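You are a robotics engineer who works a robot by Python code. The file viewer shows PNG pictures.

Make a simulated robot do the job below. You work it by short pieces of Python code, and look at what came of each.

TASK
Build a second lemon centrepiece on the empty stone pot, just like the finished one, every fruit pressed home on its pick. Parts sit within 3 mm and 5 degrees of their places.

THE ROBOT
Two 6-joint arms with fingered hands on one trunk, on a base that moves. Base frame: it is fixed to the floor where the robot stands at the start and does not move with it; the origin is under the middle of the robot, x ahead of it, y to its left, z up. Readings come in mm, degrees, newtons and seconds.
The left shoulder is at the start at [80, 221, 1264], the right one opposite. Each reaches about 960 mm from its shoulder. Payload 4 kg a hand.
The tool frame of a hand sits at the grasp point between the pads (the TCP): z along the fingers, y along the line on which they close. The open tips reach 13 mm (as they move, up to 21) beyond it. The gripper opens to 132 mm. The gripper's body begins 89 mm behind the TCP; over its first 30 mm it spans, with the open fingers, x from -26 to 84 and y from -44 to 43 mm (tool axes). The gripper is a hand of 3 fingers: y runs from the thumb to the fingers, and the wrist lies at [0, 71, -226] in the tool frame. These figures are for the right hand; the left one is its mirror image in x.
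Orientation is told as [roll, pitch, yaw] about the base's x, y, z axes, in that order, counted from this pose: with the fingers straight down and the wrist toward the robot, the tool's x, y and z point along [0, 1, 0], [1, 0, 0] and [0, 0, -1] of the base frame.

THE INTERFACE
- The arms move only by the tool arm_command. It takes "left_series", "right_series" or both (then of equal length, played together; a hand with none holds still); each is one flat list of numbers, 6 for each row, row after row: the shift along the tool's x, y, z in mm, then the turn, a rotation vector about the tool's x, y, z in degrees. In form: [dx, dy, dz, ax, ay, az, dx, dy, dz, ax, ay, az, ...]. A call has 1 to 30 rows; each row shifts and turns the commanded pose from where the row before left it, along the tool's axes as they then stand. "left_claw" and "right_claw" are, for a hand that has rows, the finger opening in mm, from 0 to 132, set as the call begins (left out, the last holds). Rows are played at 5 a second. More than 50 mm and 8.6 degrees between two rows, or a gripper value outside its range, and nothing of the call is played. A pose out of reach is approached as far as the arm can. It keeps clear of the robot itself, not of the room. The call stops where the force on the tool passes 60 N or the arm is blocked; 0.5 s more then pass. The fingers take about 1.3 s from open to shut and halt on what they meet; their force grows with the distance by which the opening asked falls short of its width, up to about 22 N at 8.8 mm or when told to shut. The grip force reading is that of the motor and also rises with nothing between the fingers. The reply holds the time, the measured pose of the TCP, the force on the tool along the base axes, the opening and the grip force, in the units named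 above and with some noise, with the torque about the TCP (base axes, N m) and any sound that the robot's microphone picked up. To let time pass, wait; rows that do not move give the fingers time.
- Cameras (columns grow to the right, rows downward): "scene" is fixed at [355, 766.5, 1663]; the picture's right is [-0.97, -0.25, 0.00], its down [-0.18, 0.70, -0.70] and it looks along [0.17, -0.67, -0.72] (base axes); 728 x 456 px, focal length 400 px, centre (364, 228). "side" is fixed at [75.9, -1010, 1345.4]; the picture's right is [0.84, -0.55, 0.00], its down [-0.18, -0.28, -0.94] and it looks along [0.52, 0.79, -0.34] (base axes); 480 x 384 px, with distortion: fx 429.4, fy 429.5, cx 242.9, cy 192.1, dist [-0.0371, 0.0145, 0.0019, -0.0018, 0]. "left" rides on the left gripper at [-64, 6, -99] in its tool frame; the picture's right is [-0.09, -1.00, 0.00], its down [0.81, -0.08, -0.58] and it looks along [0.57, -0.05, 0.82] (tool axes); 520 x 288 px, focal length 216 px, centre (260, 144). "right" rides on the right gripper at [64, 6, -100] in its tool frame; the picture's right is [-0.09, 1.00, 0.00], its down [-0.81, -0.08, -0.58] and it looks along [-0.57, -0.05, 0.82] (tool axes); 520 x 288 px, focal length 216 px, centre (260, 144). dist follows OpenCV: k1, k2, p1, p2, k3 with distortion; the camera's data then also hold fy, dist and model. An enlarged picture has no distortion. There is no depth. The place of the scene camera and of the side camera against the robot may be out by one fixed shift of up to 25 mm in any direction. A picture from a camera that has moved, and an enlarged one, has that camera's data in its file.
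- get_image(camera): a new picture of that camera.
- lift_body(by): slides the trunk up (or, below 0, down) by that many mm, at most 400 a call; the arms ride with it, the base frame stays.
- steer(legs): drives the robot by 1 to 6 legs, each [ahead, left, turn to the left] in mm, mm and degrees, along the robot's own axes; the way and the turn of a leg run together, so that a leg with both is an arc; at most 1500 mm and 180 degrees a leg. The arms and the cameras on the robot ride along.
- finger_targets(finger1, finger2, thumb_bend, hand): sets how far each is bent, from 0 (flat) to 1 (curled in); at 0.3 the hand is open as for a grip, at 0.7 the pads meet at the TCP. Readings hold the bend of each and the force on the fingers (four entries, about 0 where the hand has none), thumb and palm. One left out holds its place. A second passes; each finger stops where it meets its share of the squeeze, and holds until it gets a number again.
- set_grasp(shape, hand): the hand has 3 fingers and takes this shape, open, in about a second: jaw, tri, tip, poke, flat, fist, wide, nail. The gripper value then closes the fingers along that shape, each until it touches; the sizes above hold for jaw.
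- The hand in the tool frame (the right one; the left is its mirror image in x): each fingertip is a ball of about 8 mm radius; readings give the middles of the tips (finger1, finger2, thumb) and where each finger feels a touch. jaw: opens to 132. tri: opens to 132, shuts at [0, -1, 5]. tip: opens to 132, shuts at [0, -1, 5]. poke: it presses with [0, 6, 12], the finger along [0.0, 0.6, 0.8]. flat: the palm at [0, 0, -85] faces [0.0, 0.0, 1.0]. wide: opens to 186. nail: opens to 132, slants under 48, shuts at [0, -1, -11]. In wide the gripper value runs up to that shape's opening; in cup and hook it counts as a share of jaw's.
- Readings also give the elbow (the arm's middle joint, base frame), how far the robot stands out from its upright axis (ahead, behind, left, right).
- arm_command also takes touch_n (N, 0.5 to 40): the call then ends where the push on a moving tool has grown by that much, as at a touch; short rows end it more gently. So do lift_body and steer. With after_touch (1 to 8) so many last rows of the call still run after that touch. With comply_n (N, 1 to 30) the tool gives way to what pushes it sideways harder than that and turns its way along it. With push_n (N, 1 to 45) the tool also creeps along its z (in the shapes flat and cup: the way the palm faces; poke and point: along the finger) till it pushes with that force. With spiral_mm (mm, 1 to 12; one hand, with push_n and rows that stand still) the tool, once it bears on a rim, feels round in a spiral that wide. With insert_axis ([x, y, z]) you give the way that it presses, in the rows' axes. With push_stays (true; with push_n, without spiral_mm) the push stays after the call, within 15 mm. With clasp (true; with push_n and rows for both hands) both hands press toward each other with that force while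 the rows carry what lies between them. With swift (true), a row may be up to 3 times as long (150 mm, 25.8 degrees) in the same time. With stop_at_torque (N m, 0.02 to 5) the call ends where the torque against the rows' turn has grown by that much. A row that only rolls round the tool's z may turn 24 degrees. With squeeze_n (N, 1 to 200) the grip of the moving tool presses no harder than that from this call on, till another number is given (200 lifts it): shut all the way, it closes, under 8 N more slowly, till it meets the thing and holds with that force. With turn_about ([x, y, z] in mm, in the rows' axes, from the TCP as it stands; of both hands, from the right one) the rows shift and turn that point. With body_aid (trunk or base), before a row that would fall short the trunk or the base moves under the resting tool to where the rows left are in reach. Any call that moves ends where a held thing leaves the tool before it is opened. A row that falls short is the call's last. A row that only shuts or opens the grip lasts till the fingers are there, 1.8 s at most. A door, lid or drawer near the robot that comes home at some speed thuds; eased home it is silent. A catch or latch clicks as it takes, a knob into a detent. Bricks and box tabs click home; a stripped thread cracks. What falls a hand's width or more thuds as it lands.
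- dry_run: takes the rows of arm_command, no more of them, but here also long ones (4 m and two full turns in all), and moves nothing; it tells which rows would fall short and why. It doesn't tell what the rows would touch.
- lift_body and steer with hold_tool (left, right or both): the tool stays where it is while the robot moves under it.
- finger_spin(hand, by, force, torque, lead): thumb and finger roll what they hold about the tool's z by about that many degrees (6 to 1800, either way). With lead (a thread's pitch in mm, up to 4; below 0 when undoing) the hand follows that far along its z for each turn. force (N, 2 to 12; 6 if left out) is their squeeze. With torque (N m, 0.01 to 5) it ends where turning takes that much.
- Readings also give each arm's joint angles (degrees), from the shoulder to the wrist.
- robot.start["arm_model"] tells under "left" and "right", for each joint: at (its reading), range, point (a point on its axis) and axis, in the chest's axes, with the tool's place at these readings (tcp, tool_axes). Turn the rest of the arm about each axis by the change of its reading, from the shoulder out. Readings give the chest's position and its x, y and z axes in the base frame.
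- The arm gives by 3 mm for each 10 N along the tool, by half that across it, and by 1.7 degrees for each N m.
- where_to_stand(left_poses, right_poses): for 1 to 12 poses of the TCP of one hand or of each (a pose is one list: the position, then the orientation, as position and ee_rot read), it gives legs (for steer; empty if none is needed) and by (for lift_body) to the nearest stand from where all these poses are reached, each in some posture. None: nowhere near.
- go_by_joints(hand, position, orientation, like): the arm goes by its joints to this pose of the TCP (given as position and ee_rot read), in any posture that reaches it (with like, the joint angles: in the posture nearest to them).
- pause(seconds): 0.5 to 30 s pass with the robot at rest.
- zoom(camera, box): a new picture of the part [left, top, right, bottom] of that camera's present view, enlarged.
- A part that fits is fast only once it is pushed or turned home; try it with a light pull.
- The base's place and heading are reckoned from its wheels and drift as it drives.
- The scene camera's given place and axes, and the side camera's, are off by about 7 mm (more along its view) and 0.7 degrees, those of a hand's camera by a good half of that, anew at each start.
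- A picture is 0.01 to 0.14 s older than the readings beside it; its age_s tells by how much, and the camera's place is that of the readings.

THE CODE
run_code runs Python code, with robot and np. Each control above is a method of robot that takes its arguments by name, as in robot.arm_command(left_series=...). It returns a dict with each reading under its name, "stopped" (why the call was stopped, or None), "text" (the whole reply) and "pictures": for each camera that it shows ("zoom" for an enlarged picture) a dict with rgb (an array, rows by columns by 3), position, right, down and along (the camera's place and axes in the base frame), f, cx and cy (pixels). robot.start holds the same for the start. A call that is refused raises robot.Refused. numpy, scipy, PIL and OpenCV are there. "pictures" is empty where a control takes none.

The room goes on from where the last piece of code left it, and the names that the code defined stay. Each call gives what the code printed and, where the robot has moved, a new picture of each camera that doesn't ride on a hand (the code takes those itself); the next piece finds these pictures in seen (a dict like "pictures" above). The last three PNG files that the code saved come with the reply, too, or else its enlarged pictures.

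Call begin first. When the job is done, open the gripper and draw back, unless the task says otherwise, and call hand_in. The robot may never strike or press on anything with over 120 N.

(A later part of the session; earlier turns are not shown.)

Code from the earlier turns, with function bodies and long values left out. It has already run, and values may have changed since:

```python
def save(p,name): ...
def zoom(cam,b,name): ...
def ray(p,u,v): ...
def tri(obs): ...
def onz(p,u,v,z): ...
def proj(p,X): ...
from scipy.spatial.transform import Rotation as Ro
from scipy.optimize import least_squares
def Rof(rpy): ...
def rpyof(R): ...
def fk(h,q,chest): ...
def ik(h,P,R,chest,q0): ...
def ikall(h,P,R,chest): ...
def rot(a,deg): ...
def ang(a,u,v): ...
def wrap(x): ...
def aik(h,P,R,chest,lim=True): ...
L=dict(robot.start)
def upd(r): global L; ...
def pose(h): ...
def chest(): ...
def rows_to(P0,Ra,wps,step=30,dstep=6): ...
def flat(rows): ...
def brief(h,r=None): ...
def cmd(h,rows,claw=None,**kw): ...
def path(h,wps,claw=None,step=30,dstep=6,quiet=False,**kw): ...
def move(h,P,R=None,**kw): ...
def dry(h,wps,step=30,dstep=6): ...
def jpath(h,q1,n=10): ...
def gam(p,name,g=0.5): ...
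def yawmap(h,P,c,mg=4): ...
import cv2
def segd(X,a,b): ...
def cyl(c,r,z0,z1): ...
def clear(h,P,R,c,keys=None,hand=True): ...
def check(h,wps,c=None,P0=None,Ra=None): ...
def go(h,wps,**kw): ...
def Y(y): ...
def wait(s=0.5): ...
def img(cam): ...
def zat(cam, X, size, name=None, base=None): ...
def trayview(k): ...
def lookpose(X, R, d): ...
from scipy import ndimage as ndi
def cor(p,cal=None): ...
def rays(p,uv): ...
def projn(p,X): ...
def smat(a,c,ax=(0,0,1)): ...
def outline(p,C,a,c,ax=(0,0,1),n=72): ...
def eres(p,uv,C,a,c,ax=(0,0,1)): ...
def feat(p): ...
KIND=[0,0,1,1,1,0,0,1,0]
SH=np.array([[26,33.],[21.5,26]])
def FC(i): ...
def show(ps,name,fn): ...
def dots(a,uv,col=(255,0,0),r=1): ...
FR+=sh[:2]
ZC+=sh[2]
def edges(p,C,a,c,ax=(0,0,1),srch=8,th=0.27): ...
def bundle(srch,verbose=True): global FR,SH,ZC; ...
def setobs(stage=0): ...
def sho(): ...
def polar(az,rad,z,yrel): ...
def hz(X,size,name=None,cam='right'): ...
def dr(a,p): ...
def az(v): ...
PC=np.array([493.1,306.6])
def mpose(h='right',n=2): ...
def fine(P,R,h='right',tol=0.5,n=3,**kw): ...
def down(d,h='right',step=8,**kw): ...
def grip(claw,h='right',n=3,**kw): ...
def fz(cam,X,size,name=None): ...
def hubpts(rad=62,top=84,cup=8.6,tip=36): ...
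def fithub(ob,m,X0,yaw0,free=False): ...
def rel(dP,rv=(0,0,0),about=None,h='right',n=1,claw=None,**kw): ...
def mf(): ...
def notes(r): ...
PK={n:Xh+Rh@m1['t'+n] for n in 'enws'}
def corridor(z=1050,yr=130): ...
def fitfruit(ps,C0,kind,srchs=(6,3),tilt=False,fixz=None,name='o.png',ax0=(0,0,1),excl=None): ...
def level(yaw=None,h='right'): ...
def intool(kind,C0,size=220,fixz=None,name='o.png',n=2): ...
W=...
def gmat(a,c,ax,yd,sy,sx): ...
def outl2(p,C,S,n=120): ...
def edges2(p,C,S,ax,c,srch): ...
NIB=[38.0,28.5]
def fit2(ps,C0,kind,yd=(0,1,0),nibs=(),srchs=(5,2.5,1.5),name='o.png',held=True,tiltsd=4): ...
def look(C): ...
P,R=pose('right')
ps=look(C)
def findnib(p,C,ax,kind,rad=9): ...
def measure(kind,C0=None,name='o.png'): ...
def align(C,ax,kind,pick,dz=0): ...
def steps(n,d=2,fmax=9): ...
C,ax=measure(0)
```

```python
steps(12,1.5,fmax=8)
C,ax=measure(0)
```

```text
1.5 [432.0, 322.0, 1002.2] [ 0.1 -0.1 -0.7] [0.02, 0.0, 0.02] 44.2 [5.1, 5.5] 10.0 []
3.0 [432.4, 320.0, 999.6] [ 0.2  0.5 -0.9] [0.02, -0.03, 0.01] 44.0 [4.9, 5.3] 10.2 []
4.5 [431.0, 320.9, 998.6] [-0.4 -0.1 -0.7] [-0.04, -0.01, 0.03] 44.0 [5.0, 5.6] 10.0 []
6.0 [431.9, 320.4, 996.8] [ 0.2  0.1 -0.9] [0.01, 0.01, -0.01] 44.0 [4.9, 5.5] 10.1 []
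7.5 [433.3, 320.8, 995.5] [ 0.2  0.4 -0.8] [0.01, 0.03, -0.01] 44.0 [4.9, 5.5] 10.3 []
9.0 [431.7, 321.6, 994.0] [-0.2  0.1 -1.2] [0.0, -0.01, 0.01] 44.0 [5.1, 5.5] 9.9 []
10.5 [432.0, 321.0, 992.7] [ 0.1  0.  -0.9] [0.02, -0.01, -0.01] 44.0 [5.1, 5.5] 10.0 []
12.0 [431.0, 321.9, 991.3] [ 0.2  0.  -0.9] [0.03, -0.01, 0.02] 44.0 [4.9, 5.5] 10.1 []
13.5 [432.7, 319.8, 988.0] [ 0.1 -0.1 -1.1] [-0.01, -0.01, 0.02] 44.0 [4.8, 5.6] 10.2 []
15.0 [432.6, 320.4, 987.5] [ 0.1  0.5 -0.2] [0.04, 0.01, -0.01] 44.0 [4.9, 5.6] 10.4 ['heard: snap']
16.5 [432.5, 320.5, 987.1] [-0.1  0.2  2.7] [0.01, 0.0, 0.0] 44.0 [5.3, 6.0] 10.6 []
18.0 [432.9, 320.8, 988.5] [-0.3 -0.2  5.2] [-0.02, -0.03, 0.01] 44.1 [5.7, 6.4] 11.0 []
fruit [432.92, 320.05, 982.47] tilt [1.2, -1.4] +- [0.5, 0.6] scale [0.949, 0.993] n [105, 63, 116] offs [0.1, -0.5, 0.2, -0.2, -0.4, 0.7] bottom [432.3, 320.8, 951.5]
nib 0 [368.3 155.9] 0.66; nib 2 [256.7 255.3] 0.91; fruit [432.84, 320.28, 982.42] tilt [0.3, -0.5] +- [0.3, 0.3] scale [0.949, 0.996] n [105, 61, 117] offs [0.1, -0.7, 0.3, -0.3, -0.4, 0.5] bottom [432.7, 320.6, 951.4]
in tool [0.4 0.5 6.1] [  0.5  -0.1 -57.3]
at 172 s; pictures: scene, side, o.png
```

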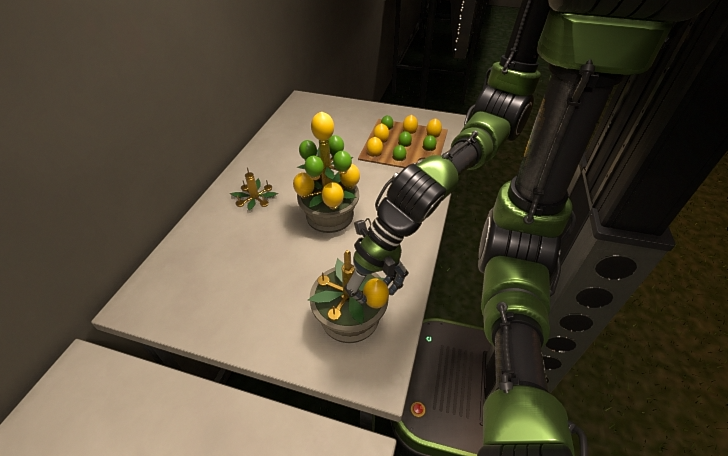

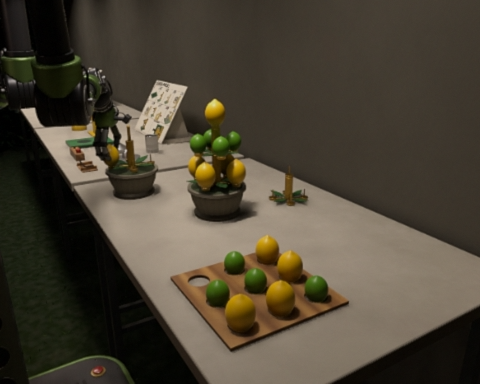

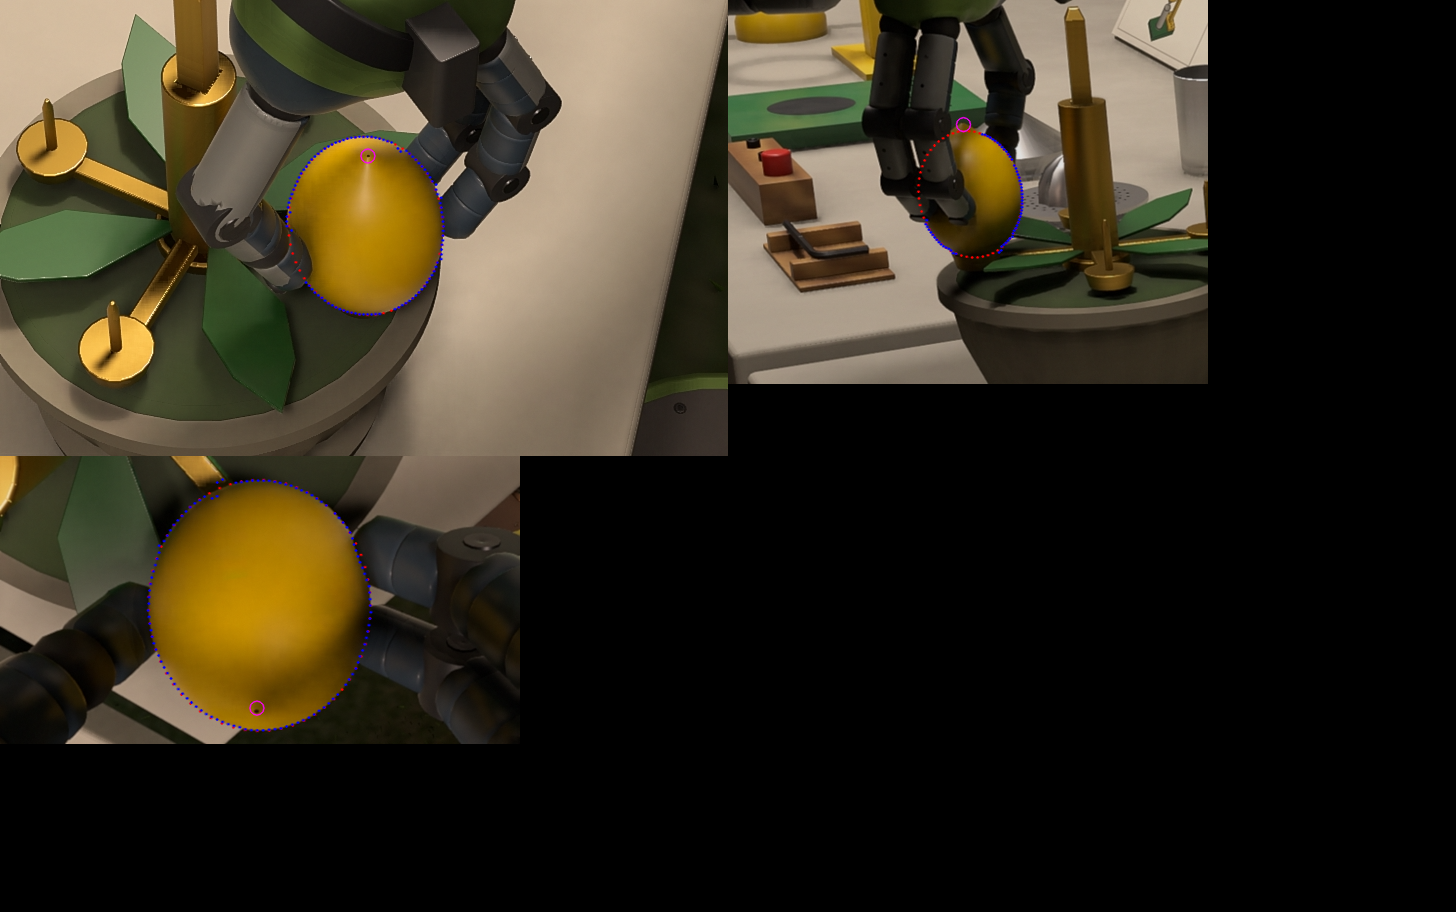

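```python
steps(2,1.2,fmax=8)
def ups(n,d=1.0,fmin=-2.6):
    tot=0
    for i in range(n):
        P,R=pose('right');r=cmd('right',[np.r_[R.T@[0,0,d],0,0,0]]+[np.zeros(6)]*3);tot+=d
        F=np.array(L['right_mean force']);print('up',tot,L['right_position'],F,notes(r))
        if F[2]<fmin: break
    return tot
ups(8)
```

```text
1.2 [432.9, 321.1, 988.3] [-0.1 -0.7  7.2] [-0.01, 0.0, -0.03] 44.1 [6.0, 6.7] 11.3 []
2.4 [433.1, 321.6, 987.7] [-0.2 -1.6  9.7] [-0.01, 0.03, -0.06] 44.1 [6.6, 7.3] 11.7 []
up 1.0 [433.0, 321.4, 987.8] [ 0.7 -0.1  8.3] []
up 2.0 [433.0, 321.4, 987.9] [ 0.2 -0.4  6. ] []
up 3.0 [432.9, 321.3, 988.2] [ 1.  -0.1  3.7] []
up 4.0 [432.9, 321.2, 988.2] [ 1.8 -0.4  4. ] []
up 5.0 [432.1, 319.9, 987.5] [ 2.3 -0.1  1.8] []
up 6.0 [432.1, 319.9, 987.8] [ 1.4 -0.7 -0.3] []
up 7.0 [432.6, 320.4, 989.6] [ 1.1  0.  -1.9] []
up 8.0 [432.7, 320.7, 989.7] [ 0.6 -0.7 -3.5] []
at 181 s; pictures: scene, side
```

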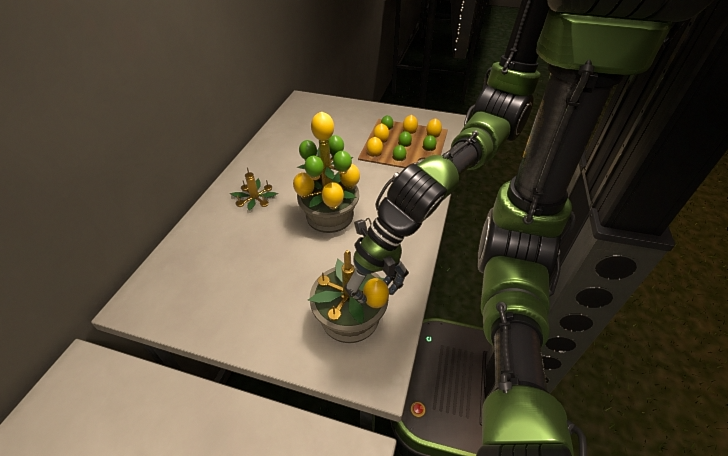

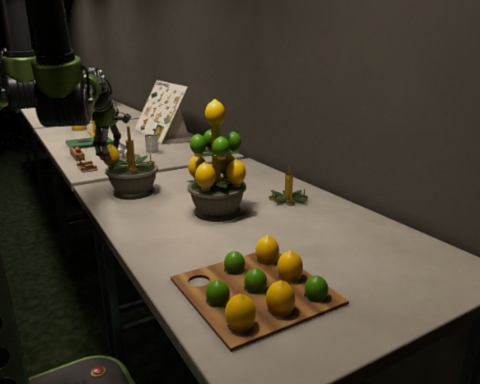

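```python
down(1.8);r=grip(66,n=4);print(notes(r));down(-75,step=12);brief('right')
# finer clearance model near the new centrepiece
NEW=[(np.r_[PC,944],np.r_[PC,1016],12.5),(np.r_[PC,1016],np.r_[PC,1072],7)]
def addfruit(xy,z,kind):
    a,c=SH[kind];NEW.append((np.r_[xy[:2],z-(c-a)],np.r_[xy[:2],z+(c-a)],a));NEW.append((np.r_[xy[:2],z],np.r_[xy[:2],z+NIB[kind]-4],4))
addfruit(PK['w'],982.4,0)
def handpts(op,held=None):
    y=op/2+8;out=[]
    def seg(a,b,r0,r1):
        for t in np.linspace(0,1,7): out.append(np.r_[np.array(a)*(1-t)+np.array(b)*t,r0*(1-t)+r1*t])
    k=38+0.52*y
    for x,s in ((12,1),(-12,1),(0,-1)):
        seg([x,s*y,5],[x,s*k,-33],8.5,12);seg([x,s*k,-33],[x,s*30,-85],12,12)
    seg([0,-17,-112],[0,17,-112],27,27);seg([30,6,-108],[67,6,-106],15,18)
    if held is not None:
        a,c=SH[held];seg([0,0,6-(c-a)],[0,0,6+(c-a)],a,a)
    return np.array(out)
def hclear(P,R,op,held=None,obs=None):
    Hh=handpts(op,held);X=Hh[:,:3]@R.T+P
    return min((segd(X,a,b)-Hh[:,3]-r).min() for a,b,r in (obs or NEW))
def hpath(wps,op,held=None,P0=None,Ra=None):
    if P0 is None: P0,Ra=pose('right')
    P=P0.copy();R=Ra.copy();m=(999,None)
    for r in rows_to(P0,Ra,wps,8,2):
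        P=P+R@r[:3];R=R@Ro.from_rotvec(np.radians(r[3:])).as_matrix();d=hclear(P,R,op,held)
        if d<m[0]: m=(round(d,1),P.round().tolist())
    return m
for n,ys in dict(n=(130,137,145,197),e=(190,200,210),s=(160,167,175)).items(): print(n,[(y,round(hclear(np.r_[PK[n][:2],988],Y(y),66),1)) for y in ys])
def totray(i,pre):
    W=pre+corridor(1050,135)[::-1]+[(np.r_[FR[i],1000],Y(65)),(np.r_[FR[i],945],Y(43))]
    h=hpath(W,66);print('hand clear',h);assert h[0]>8
    VERB=False;go('right',W,step=40,dstep=7)
def pick(i,sq=12,op=None):
    k=KIND[i];op=op or (68 if k==0 else 60)
    rel([0,0,0],level(43),claw=op)
    Ct,C=intool(k,FC(i),200,fixz=ZC[k],name=None,n=1);assert np.linalg.norm(C-FC(i))<4
    P,R=pose('right');rel(np.r_[(R@(Ct-[0,.6,0]))[:2],0])
    r=down(P[2]-ZC[k]-15,step=8,touch_n=4);assert not r['stopped']
    Ct,C=intool(k,FC(i),260,fixz=ZC[k],name=None);d=Ct-[0,0.6,6.0];print('last',d);assert np.abs(d[:2]).max()<4
    cmd('right',[np.r_[d/3,0,0,0]]*3)
    r=grip(0,n=6,squeeze_n=sq);wait();brief('right');print(L['right_finger forces'],notes(r))
    r=down(-25,step=5);r=down(-75,step=15);print(mf(),notes(r),L['right_opening'])
    P,R=pose('right');hz(P+R@[0,0,6],260,'held')
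totray(8,[([375,290,1065],Y(224)),([385,190,1055],Y(205))])
pick(8)
```

```text
[]
right t 185.7 pos [431.6, 321.1, 1062.7] rot [0.2, 0.3, -135.9] F [-0.1, 0.1, -0.1] T [0.01, -0.01, -0.04] open 65.8 grip 0.1 q [-67.1, 6.2, 0.0, 103.7, -15.6, -72.4, -157.4] chest [138.6, 112.9, 1576.3] stopped None
n [(130, np.float64(24.6)), (137, np.float64(18.8)), (145, np.float64(12.0)), (197, np.float64(0.6))]
e [(190, np.float64(-11.0)), (200, np.float64(-1.1)), (210, np.float64(8.5))]
s [(160, np.float64(10.9)), (167, np.float64(16.1)), (175, np.float64(22.4))]
hand clear (np.float64(32.0), [400.0, 304.0, 1064.0])
check True margin 9.6 jump 5 clear {'model': 38, 'new': 86} q [  21.   11.    0.   78.  -37. -105.  -69.]
right t 193.6 pos [582.2, -320.0, 946.4] rot [0.2, 0.1, 43.1] F [-0.1, -0.6, 0.3] T [0.0, -0.01, 0.0] open 65.8 grip 0.0 q [20.8, 10.3, 0.0, 79.1, -37.0, -106.0, -69.2] chest [140.3, 110.0, 1577.4] stopped None
fruit [581.07, -319.47, 880.88] tilt [0.0, 0.0] n [48] med 0.12
fruit [580.67, -319.94, 880.88] tilt [0.0, 0.0] n [47] med 0.11
fruit [580.71, -319.95, 880.88] tilt [0.0, 0.0] n [47] med 0.1
last [-0.9 -2.4  8.2]
right t 204.2 pos [581.4, -320.8, 887.4] rot [-0.1, -0.2, 43.1] F [0.1, -0.4, 0.6] T [-0.03, -0.03, 0.02] open 45.2 grip 12.4 q [21.4, 12.0, 0.0, 66.9, -35.6, -96.9, -63.1] chest [139.9, 110.2, 1577.4] stopped None
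[5.1, 4.5, 0.0, 0.0, 10.3, 0.0] []
[ 0.2  0.  -0.9] [] 45.2
at 208 s; pictures: scene, side, held.png
```

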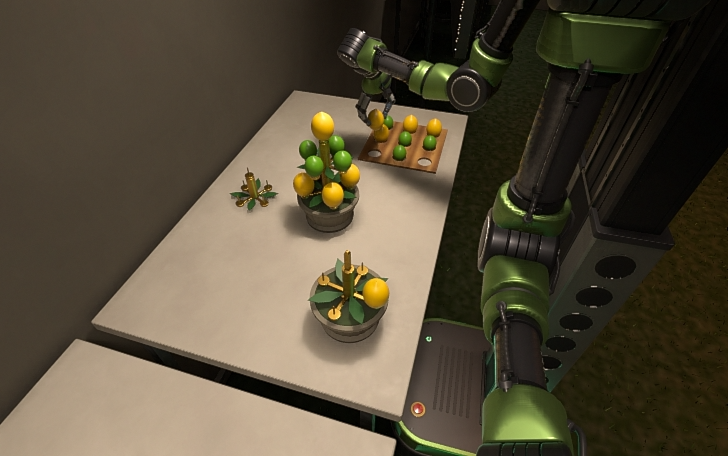

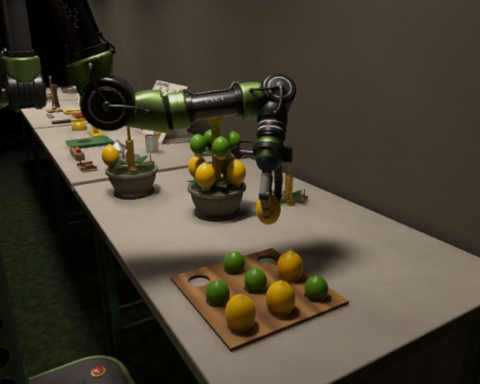

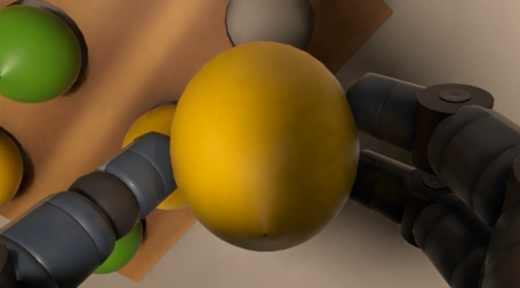

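```python
def topot(i,post,kind):
    W=[(np.r_[FR[i],1005],Y(65))]+corridor(1050,135)+post
    h=hpath(W,52,kind);print('hand clear',h);assert h[0]>8
    go('right',W,step=30,dstep=6)
postN=[([385,200,1075],Y(190)),([400,330,1075],Y(175)),([460,400,1070],Y(150)),(np.r_[PK['n'][:2],1050],Y(137))]
topot(8,postN,0)
rel([0,0,-20],level(137),n=3)
C,ax=measure(0,name=None);align(C,ax,0,PK['n'],-7)
C,ax=measure(0);print(PK['n'])
```

```text
hand clear (np.float64(23.8), [409.0, 341.0, 1074.0])
check True margin 6.1 jump 6 clear {'model': 38, 'new': 64} q [ -66.   32.    0.   63.  -39. -106.  -79.]
right t 218.7 pos [510.5, 367.5, 1050.3] rot [0.2, -0.3, 136.7] F [0.6, -0.4, -1.2] T [-0.04, 0.01, 0.0] open 44.6 grip 11.6 q [-65.4, 32.6, 0.0, 63.1, -39.2, -106.2, -79.3] chest [138.1, 113.8, 1576.4] stopped None
fruit [510.09, 367.4, 1024.91] tilt [-2.4, -0.6] +- [0.7, 1.0] scale [0.953, 0.985] n [43, 81, 119] offs [0.3, -0.3, -0.2, -0.3, -0.7, 0.5] bottom [511.4, 367.7, 994.0]
nib 0 [361.3 148. ] 0.12; nib 2 [252.9 245.6] 1.18; fruit [510.03, 367.26, 1025.03] tilt [-0.8, -1.5] +- [0.3, 0.4] scale [0.953, 0.983] n [41, 81, 119] offs [0.2, -0.3, -0.3, -0.2, -0.5, 0.5] bottom [510.5, 368.1, 994.1]
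in tool [ 1.4 -0.1  6.6] [  1.4  -0.6 -57.3]
align [-2.95, -1.51, -7.0] [-1.53, 0.79, 0.0]
fruit [507.07, 366.33, 1018.08] tilt [-1.0, 1.6] +- [0.7, 1.0] scale [0.954, 0.994] n [42, 78, 116] offs [0.1, -0.1, -0.3, -0.3, -1.2, -0.1] bottom [507.6, 365.5, 987.1]
nib 0 [368.9 152.8] 0.14; nib 2 [254.1 246.4] 1.16; fruit [506.95, 366.1, 1018.22] tilt [-1.4, 0.3] +- [0.3, 0.4] scale [0.951, 1.005] n [42, 76, 116] offs [0.2, -0.2, -0.2, -0.3, -1.1, 0.4] bottom [507.7, 365.9, 987.2]
in tool [2.3 0.3 5.5] [  2.1   0.8 -57.3]
[507.5 366.6 979.2]
at 224 s; pictures: scene, side, o.png
```

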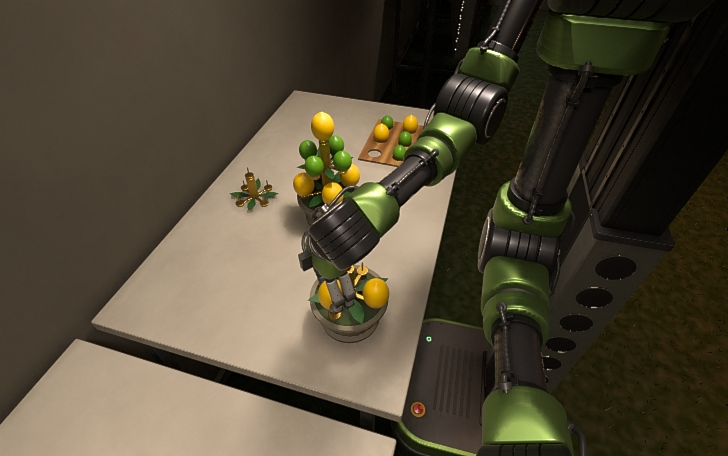

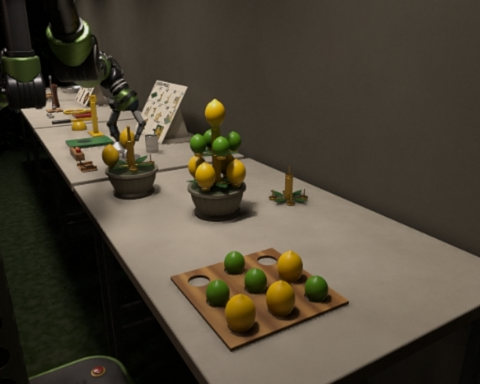

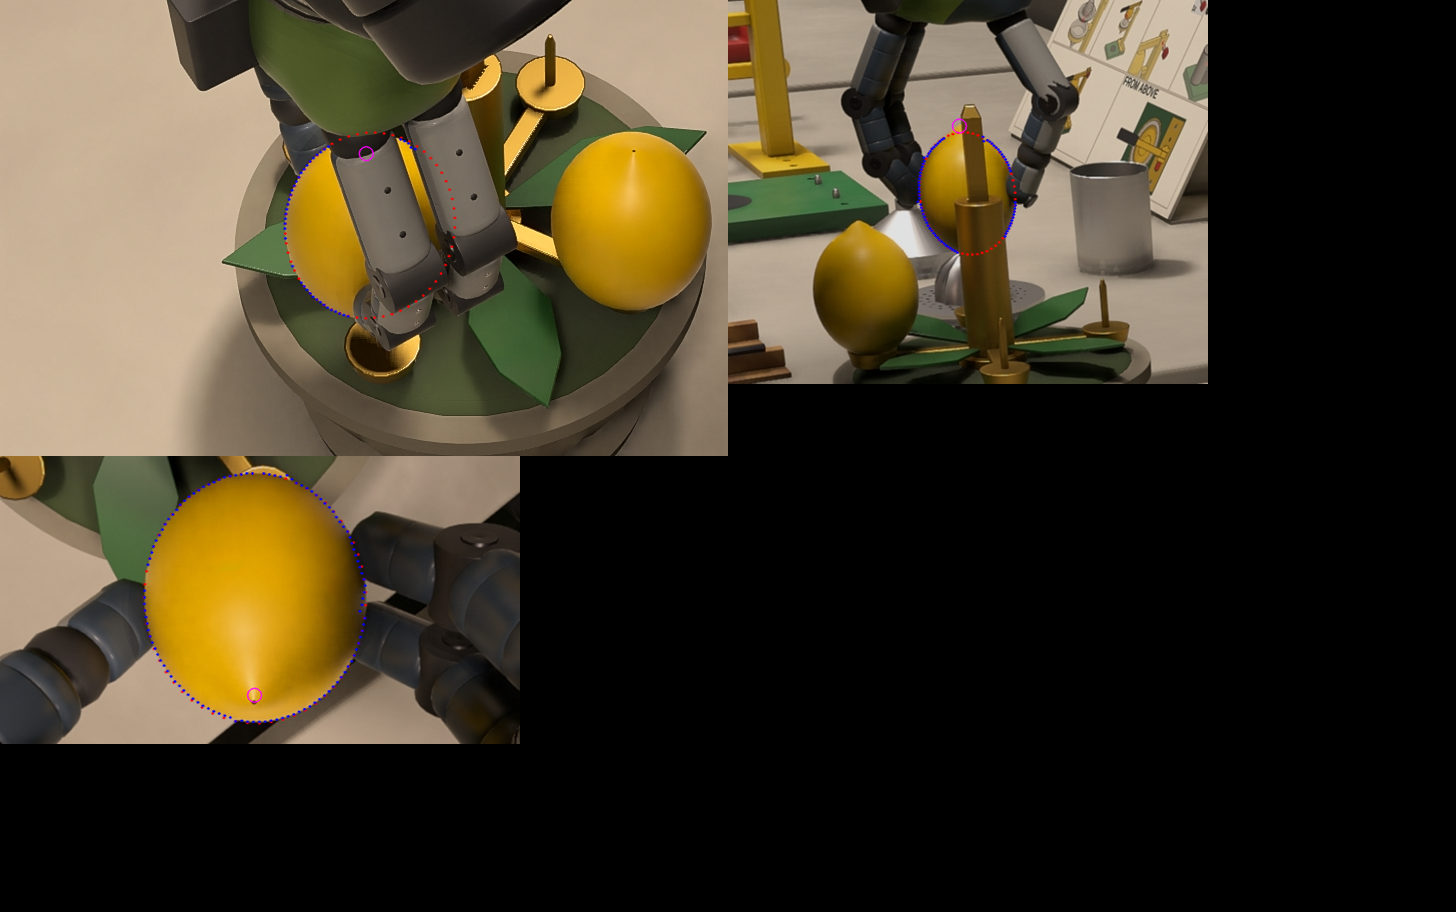

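```python
NIB[0]=38.5
def measure(kind,C0=None,name='o.png'):
    wait();P,R=pose('right');C=P+R@[0.5,0,5.5] if C0 is None else C0;ps=look(C)
    C,ax=fit2(ps,C,kind,R[:,1],name=None,tiltsd=2);nb=[]
    for k in (0,2):
        uv,s=findnib(ps[k],C,ax,kind,9 if k==0 else 14);print('nib',k,uv,round(float(s),2),end='; ')
        if s>0.4: nb.append((k,uv))
    C,ax=fit2(ps,C,kind,R[:,1],nibs=nb,srchs=(3,1.5),name=name,tiltsd=2);print('in tool',R.T@(C-P),R.T@ax*57.3)
    return C,ax
C,ax=measure(0,name=None);align(C,ax,0,PK['n'],0)
def seat(C,zhome):
    # step down till the snap, then press to about 7 N
    d=C[2]-zhome;tot=0;snap=False
    while tot<d+7:
        s=2.5 if tot<d-4 else 1.2
        P,R=pose('right');r=cmd('right',[np.r_[R.T@[0,0,-s],0,0,0]]+[np.zeros(6)]*3);tot+=s
        F=np.array(L['right_mean force']);nt=notes(r);snap|=any('snap' in x for x in nt)
        print(round(tot-d,1),F.round(1).tolist(),nt or '',end=' | ')
        if tot<d-3 and F[2]>2: print('early force');return False
        if F[2]>6.5 or np.linalg.norm(F[:2])>5 or r['stopped']: break
        if np.linalg.norm(F[:2])>1.2 and not snap: rel(np.r_[np.clip(F[:2]*.3,-.7,.7),0])
    print('\nsnap',snap);return snap
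ok=seat(C,982.4)
C,ax=measure(0)
```

```text
fruit [507.12, 366.36, 1018.21] tilt [-1.0, 1.4] +- [0.6, 0.8] scale [0.954, 0.994] n [47, 77, 117] offs [0.1, -0.1, -0.3, -0.3, -1.2, -0.0] bottom [507.6, 365.6, 987.2]
nib 0 [369.6 152. ] 0.13; nib 2 [254.2 246.7] 1.11; fruit [507.13, 366.43, 1018.16] tilt [-0.1, 1.8] +- [0.4, 0.5] scale [0.954, 0.992] n [47, 76, 117] offs [0.2, -0.1, -0.3, -0.3, -1.3, -0.0] bottom [507.2, 365.5, 987.2]
in tool [2.  0.5 5.7] [  0.1   0.8 -57.3]
align [0.34, 1.1, 0.0] [1.77, 0.06, -0.0]
-33.3 [0.0, 0.1, -1.0]  | -30.8 [0.0, 0.4, -0.9]  | -28.3 [-0.2, -0.0, -0.9]  | -25.8 [-0.3, 0.0, -1.0]  | -23.3 [-0.4, -0.1, -1.1]  | -20.8 [-0.2, 0.4, -1.0]  | -18.3 [-0.2, 0.4, -0.8]  | -15.8 [-0.1, 0.4, -1.2]  | -13.3 [0.2, 0.2, -0.8]  | -10.8 [-0.1, 0.7, -0.2]  | -8.3 [0.5, 0.6, -0.2]  | -5.8 [0.4, 1.1, -0.5]  | -3.3 [0.3, 1.0, -0.6]  | -2.1 [0.0, 1.1, -0.6]  | -0.9 [0.3, 0.4, -0.8]  | 0.3 [0.4, 0.2, -0.1]  | 1.5 [0.3, 0.6, 3.3] ['heard: snap'] | 2.7 [0.7, 0.6, 5.7]  | 3.9 [1.1, -0.6, 8.2]  | 
snap True
fruit [506.39, 367.0, 982.93] tilt [-1.7, -0.1] +- [0.8, 0.9] scale [0.95, 0.989] n [52, 72, 115] offs [-0.0, -0.4, -0.3, -0.1, 0.2, 0.1] bottom [507.3, 367.0, 952.0]
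nib 0 [361.2 161.4] 0.14; nib 2 [263.5 255.1] 1.08; fruit [506.43, 367.17, 982.91] tilt [-0.5, 0.1] +- [0.5, 0.5] scale [0.951, 0.986] n [51, 73, 116] offs [0.1, -0.4, -0.2, -0.2, 0.1, 0.0] bottom [506.7, 367.1, 951.9]
in tool [0.4 1.2 4.6] [  0.4   0.8 -57.3]
at 243 s; pictures: scene, side, o.png
```

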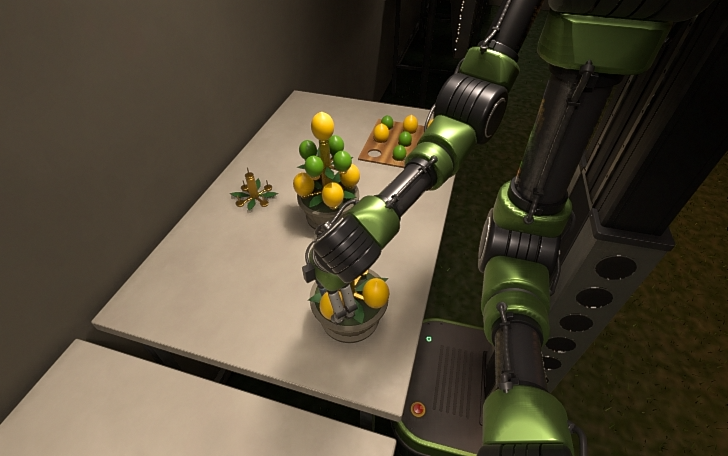

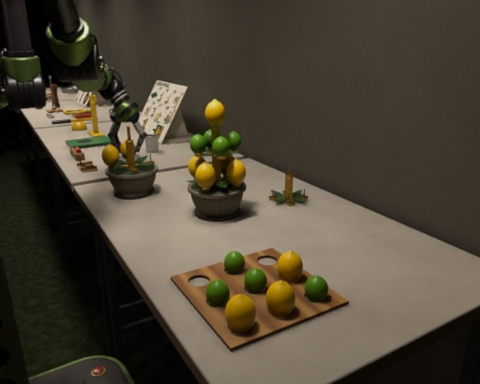

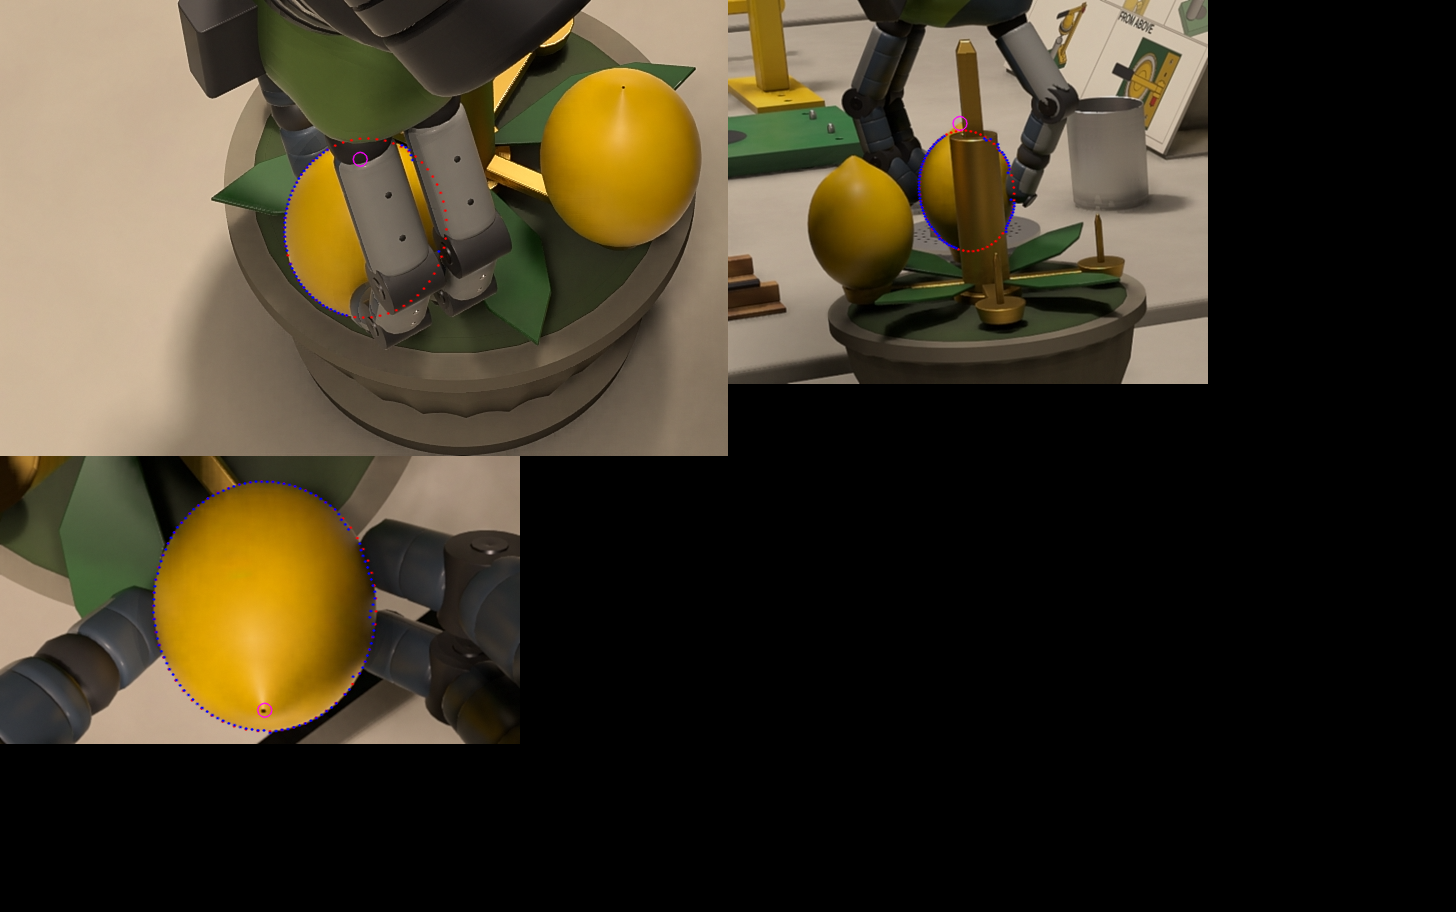

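```python
def release(op=66,rise=75):
    down(-3.5,step=2);ups(6,1.0,-2.3);down(1.6);r=grip(op,n=4);print(notes(r),L['right_opening'],L['right_contact_force'])
    r=down(-rise,step=10,touch_n=4);brief('right');assert not r['stopped']
release();addfruit(PK['n'],982.4,0)
totray(5,postN[:-1][::-1])
pick(5)
print([(y,round(hclear(np.r_[PK['e'][:2],988],Y(y),66),1),clear('right',np.r_[PK['e'][:2],1050],Y(y),chest())[1].round()) for y in (210,214,218)])
```

```text
up 1.0 [507.1, 368.1, 988.1] [-0.3  1.1 -0.3] []
up 2.0 [506.7, 368.0, 988.5] [ 0.5  1.1 -2.1] []
up 3.0 [507.3, 366.3, 989.1] [ 0.2  1.4 -4.7] []
[] 65.7 [0.7, -0.3, -0.3]
right t 252.4 pos [507.7, 367.0, 1063.4] rot [0.2, -0.7, 136.9] F [0.3, 0.8, 0.0] T [0.02, -0.01, 0.0] open 65.7 grip 0.1 q [-65.4, 32.1, 0.0, 66.3, -39.3, -108.2, -81.0] chest [139.3, 111.5, 1576.5] stopped None
hand clear (np.float64(28.0), [414.0, 346.0, 1074.0])
check True margin 8.2 jump 7 clear {'model': 38, 'new': 82} q [ 31.  16.   0.  71. -39. -98. -75.]
right t 261.5 pos [580.6, -404.3, 948.6] rot [0.0, 0.3, 43.4] F [-0.2, 0.9, 0.8] T [-0.01, 0.02, -0.02] open 65.7 grip 0.1 q [30.5, 16.2, 0.0, 71.3, -38.7, -98.4, -76.0] chest [139.9, 109.6, 1575.2] stopped None
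fruit [578.11, -404.3, 880.88] tilt [0.0, 0.0] n [51] med 0.08
fruit [577.7, -403.59, 880.88] tilt [0.0, 0.0] n [49] med 0.07
fruit [577.73, -403.61, 880.88] tilt [0.0, 0.0] n [48] med 0.1
last [-0.7 -0.8  8.4]
right t 272.1 pos [576.4, -405.6, 886.6] rot [0.0, -0.3, 42.9] F [-0.4, 0.7, -0.3] T [-0.01, 0.0, -0.01] open 45.0 grip 12.1 q [30.9, 18.5, 0.0, 57.6, -37.9, -89.2, -68.7] chest [139.5, 109.7, 1576.9] stopped None
[5.2, 4.9, 0.0, 0.1, 10.0, 0.0] []
[-0.   0.  -1.1] [] 45.0
[(210, np.float64(8.5), np.float64(16.0)), (214, np.float64(12.1), np.float64(11.0)), (218, np.float64(15.5), np.float64(7.0))]
at 276 s; pictures: scene, side, held.png
```

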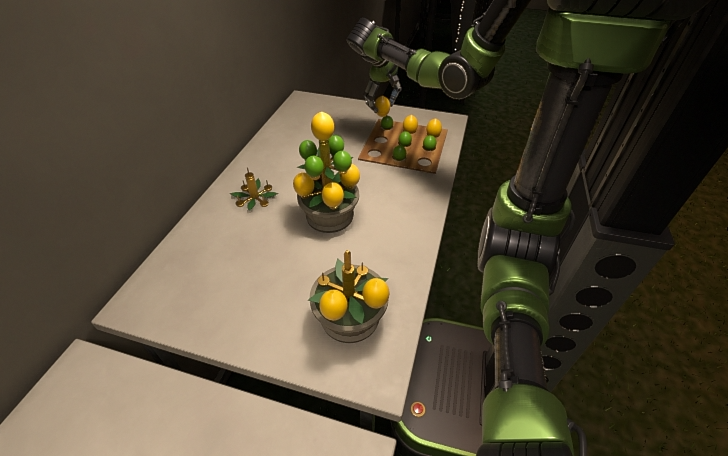

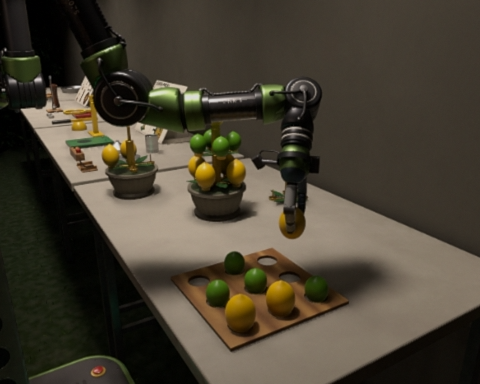

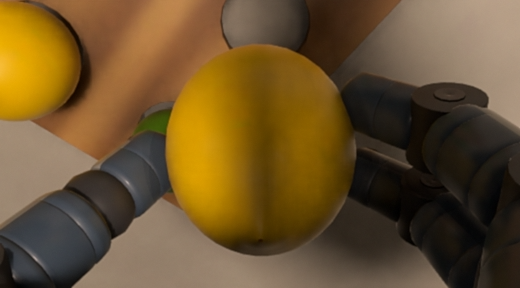

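```python
assert 42<L['right_opening']<48
postE=[([470,150,1060],Y(195)),([565,235,1060],Y(212)),(np.r_[PK['e'][:2],1050],Y(215))]
topot(5,postE,0)
rel([0,0,-20],level(215),n=3)
C,ax=measure(0,name=None);align(C,ax,0,PK['e'],-7)
C,ax=measure(0);print(PK['e'])
```

```text
hand clear (np.float64(17.6), [554.0, 292.0, 1050.0])
check True margin 7.1 jump 6 clear {'model': 38, 'new': 65} q [ -53.   12.    0.   93.  -12.  -68. -162.]
right t 284.6 pos [556.6, 293.1, 1048.1] rot [0.5, 0.0, -145.2] F [0.4, -0.6, -0.6] T [0.0, 0.01, -0.03] open 43.9 grip 12.0 q [-52.6, 12.6, 0.0, 93.2, -12.6, -67.5, -161.7] chest [139.4, 112.5, 1575.8] stopped None
fruit [557.67, 292.64, 1022.59] tilt [1.4, -1.0] +- [0.5, 0.6] scale [0.957, 0.974] n [115, 65, 95] offs [0.6, -0.2, 0.7, -0.4, -0.5, 1.0] bottom [556.9, 293.2, 991.6]
nib 0 [355.8 149.9] 0.56; nib 2 [252.8 257.7] 0.94; fruit [557.63, 292.78, 1022.59] tilt [0.4, -0.5] +- [0.3, 0.4] scale [0.956, 0.981] n [115, 66, 89] offs [0.6, -0.3, 0.7, -0.5, -0.5, 1.0] bottom [557.4, 293.0, 991.6]
in tool [ 0.5 -0.3  5.3] [  0.5  -0.2 -57.3]
align [-3.69, -0.95, -7.0] [-0.46, -0.38, 0.0]
fruit [553.69, 291.12, 1014.96] tilt [1.4, -0.5] +- [0.5, 0.6] scale [0.958, 0.976] n [114, 64, 99] offs [0.5, -0.1, 0.4, -0.4, -0.9, -0.1] bottom [552.9, 291.4, 984.0]
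nib 0 [359.1 151.7] 0.64; nib 2 [255.4 251.4] 0.95; fruit [553.61, 291.31, 1014.94] tilt [0.3, 0.1] +- [0.3, 0.4] scale [0.958, 0.984] n [114, 62, 98] offs [0.5, -0.3, 0.4, -0.5, -0.9, -0.3] bottom [553.5, 291.3, 984.0]
in tool [0.6 0.8 5.7] [  0.5  -0.2 -57.3]
[553.7 292.1 978.8]
at 289 s; pictures: scene, side, o.png
```

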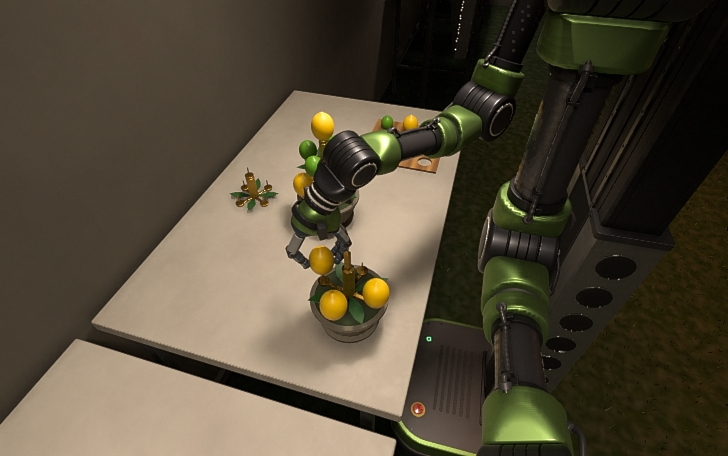

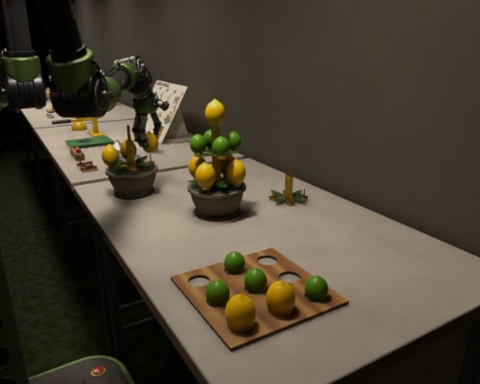

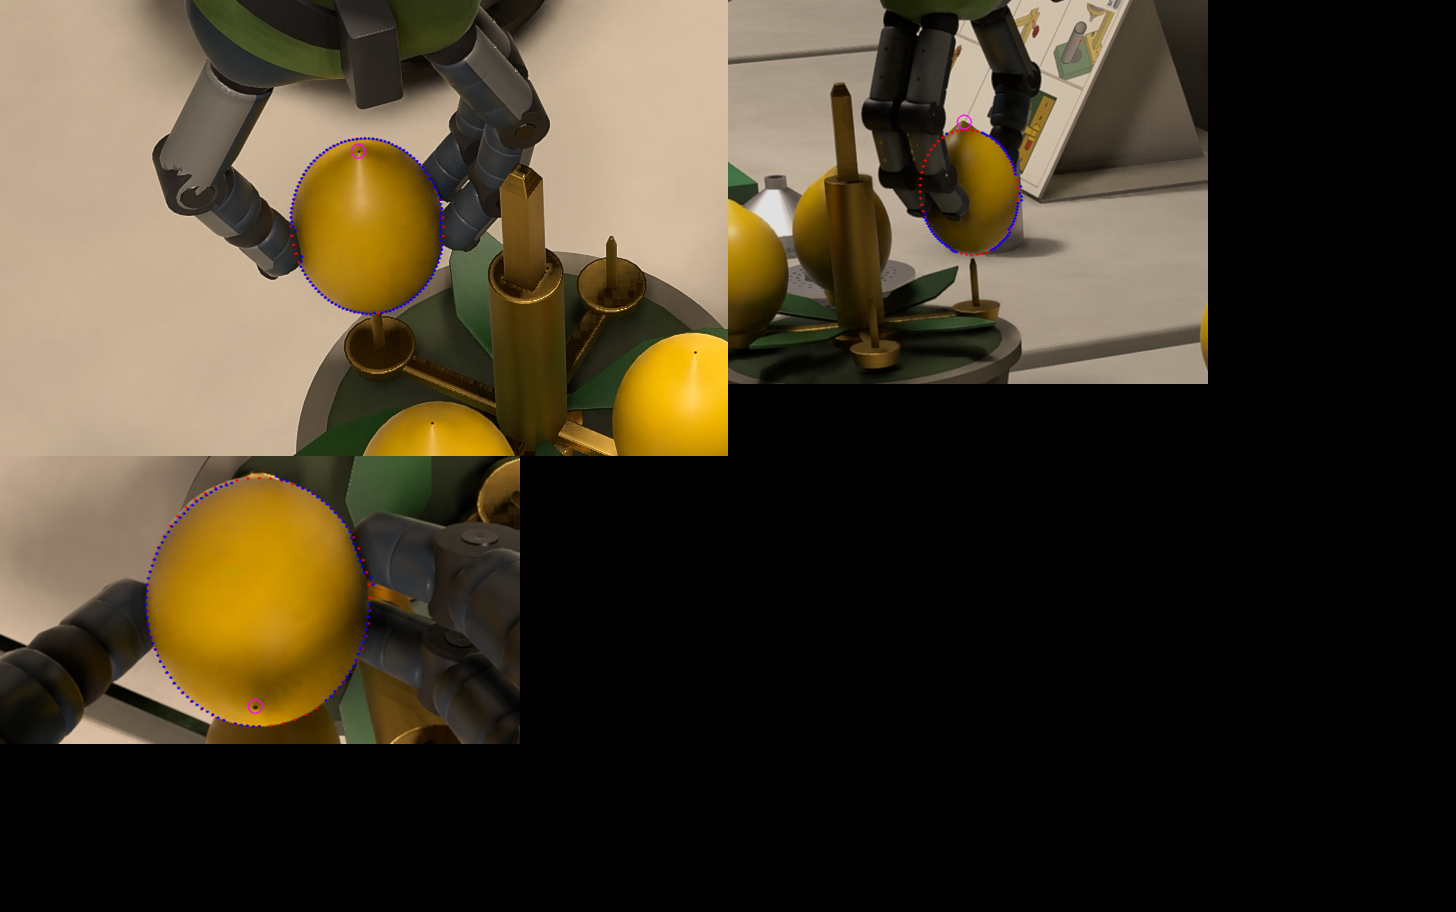

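```python
rel([0,0.6,0])
ok=seat(C,982.4)
C,ax=measure(0)
assert ok
release();addfruit(PK['e'],982.4,0)
totray(1,postE[:-1][::-1])
pick(1)
print([(y,round(hclear(np.r_[PK['s'][:2],988],Y(y),66),1)) for y in (155,160,167,175)])
```

```text
-30.0 [0.3, -0.1, -1.2]  | -27.5 [-0.0, -0.0, -1.2]  | -25.0 [0.0, -0.1, -0.8]  | -22.5 [0.1, 0.1, -1.2]  | -20.0 [0.0, 0.5, -0.7]  | -17.5 [-0.4, 0.4, -0.5]  | -15.0 [-0.5, 0.4, -0.4]  | -12.5 [0.1, 0.4, -0.6]  | -10.0 [-0.2, 0.2, -0.7]  | -7.5 [-0.4, 0.4, -0.3]  | -5.0 [-0.5, 0.5, -0.4]  | -2.5 [-0.4, -0.2, -1.0]  | -1.3 [-0.7, 0.0, -0.5]  | -0.1 [-0.8, 0.4, -0.6]  | 1.1 [-1.7, 1.0, -0.0] ['heard: snap'] | 2.3 [-1.4, 0.8, 1.2]  | 3.5 [-1.2, 1.1, 3.5]  | 4.7 [-1.4, -0.5, 7.2]  | 
snap True
fruit [553.48, 292.4, 982.26] tilt [1.8, -0.5] +- [0.5, 0.6] scale [0.953, 0.989] n [106, 63, 107] offs [0.5, -0.2, 0.5, -0.3, -0.9, 0.8] bottom [552.5, 292.7, 951.3]
nib 0 [356.4 153.5] 0.68; nib 2 [251.1 257.7] 0.92; fruit [553.43, 292.5, 982.29] tilt [0.9, -0.3] +- [0.3, 0.4] scale [0.954, 0.991] n [105, 61, 106] offs [0.5, -0.3, 0.5, -0.3, -1.0, 0.7] bottom [553.0, 292.6, 951.3]
in tool [0.4 0.1 4.4] [  1.1  -0.6 -57.3]
up 1.0 [553.5, 293.5, 988.1] [-1.   0.8  0.4] []
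up 2.0 [553.5, 293.3, 988.6] [-1.3  0.7 -2.1] []
up 3.0 [552.9, 292.2, 988.4] [-0.6 -0.7 -3.3] []
[] 65.0 [-0.1, -0.2, 0.0]
right t 315.9 pos [553.6, 292.2, 1063.5] rot [0.4, -0.1, -145.1] F [-0.5, 0.0, 0.3] T [0.03, -0.02, 0.0] open 65.0 grip 0.1 q [-52.7, 12.6, 0.0, 95.7, -12.4, -70.2, -162.2] chest [139.6, 111.3, 1576.6] stopped None
hand clear (np.float64(25.0), [555.0, 285.0, 1063.0])
check True margin 7.0 jump 6 clear {'model': 38, 'new': 80} q [ 45.  13.   0.  75. -40. -90. -87.]
right t 324.2 pos [490.8, -484.8, 945.1] rot [-0.2, -0.2, 43.0] F [-0.8, -0.3, 0.6] T [-0.02, 0.02, -0.02] open 65.0 grip 0.0 q [45.0, 12.5, 0.0, 76.0, -39.7, -90.0, -87.5] chest [139.0, 109.6, 1576.3] stopped None
fruit [490.0, -483.71, 880.87] tilt [0.0, 0.0] n [45] med 0.04
fruit [489.38, -485.75, 880.87] tilt [0.0, 0.0] n [40] med 0.07
fruit [489.38, -485.8, 880.87] tilt [0.0, 0.0] n [42] med 0.09
last [-1.1 -0.4  8.5]
right t 335.2 pos [489.1, -484.9, 886.6] rot [0.3, 0.3, 43.1] F [0.5, 0.5, -0.1] T [0.01, -0.01, 0.02] open 45.0 grip 11.9 q [45.1, 15.0, 0.0, 62.6, -40.7, -81.8, -80.5] chest [138.9, 109.7, 1576.3] stopped None
[5.0, 5.1, 0.0, 0.1, 10.1, 0.0] []
[ 0.3 -0.  -0.7] [] 44.9
[(155, np.float64(7.6)), (160, np.float64(10.9)), (167, np.float64(16.1)), (175, np.float64(20.7))]
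at 339 s; pictures: scene, side, o.png, held.png
```

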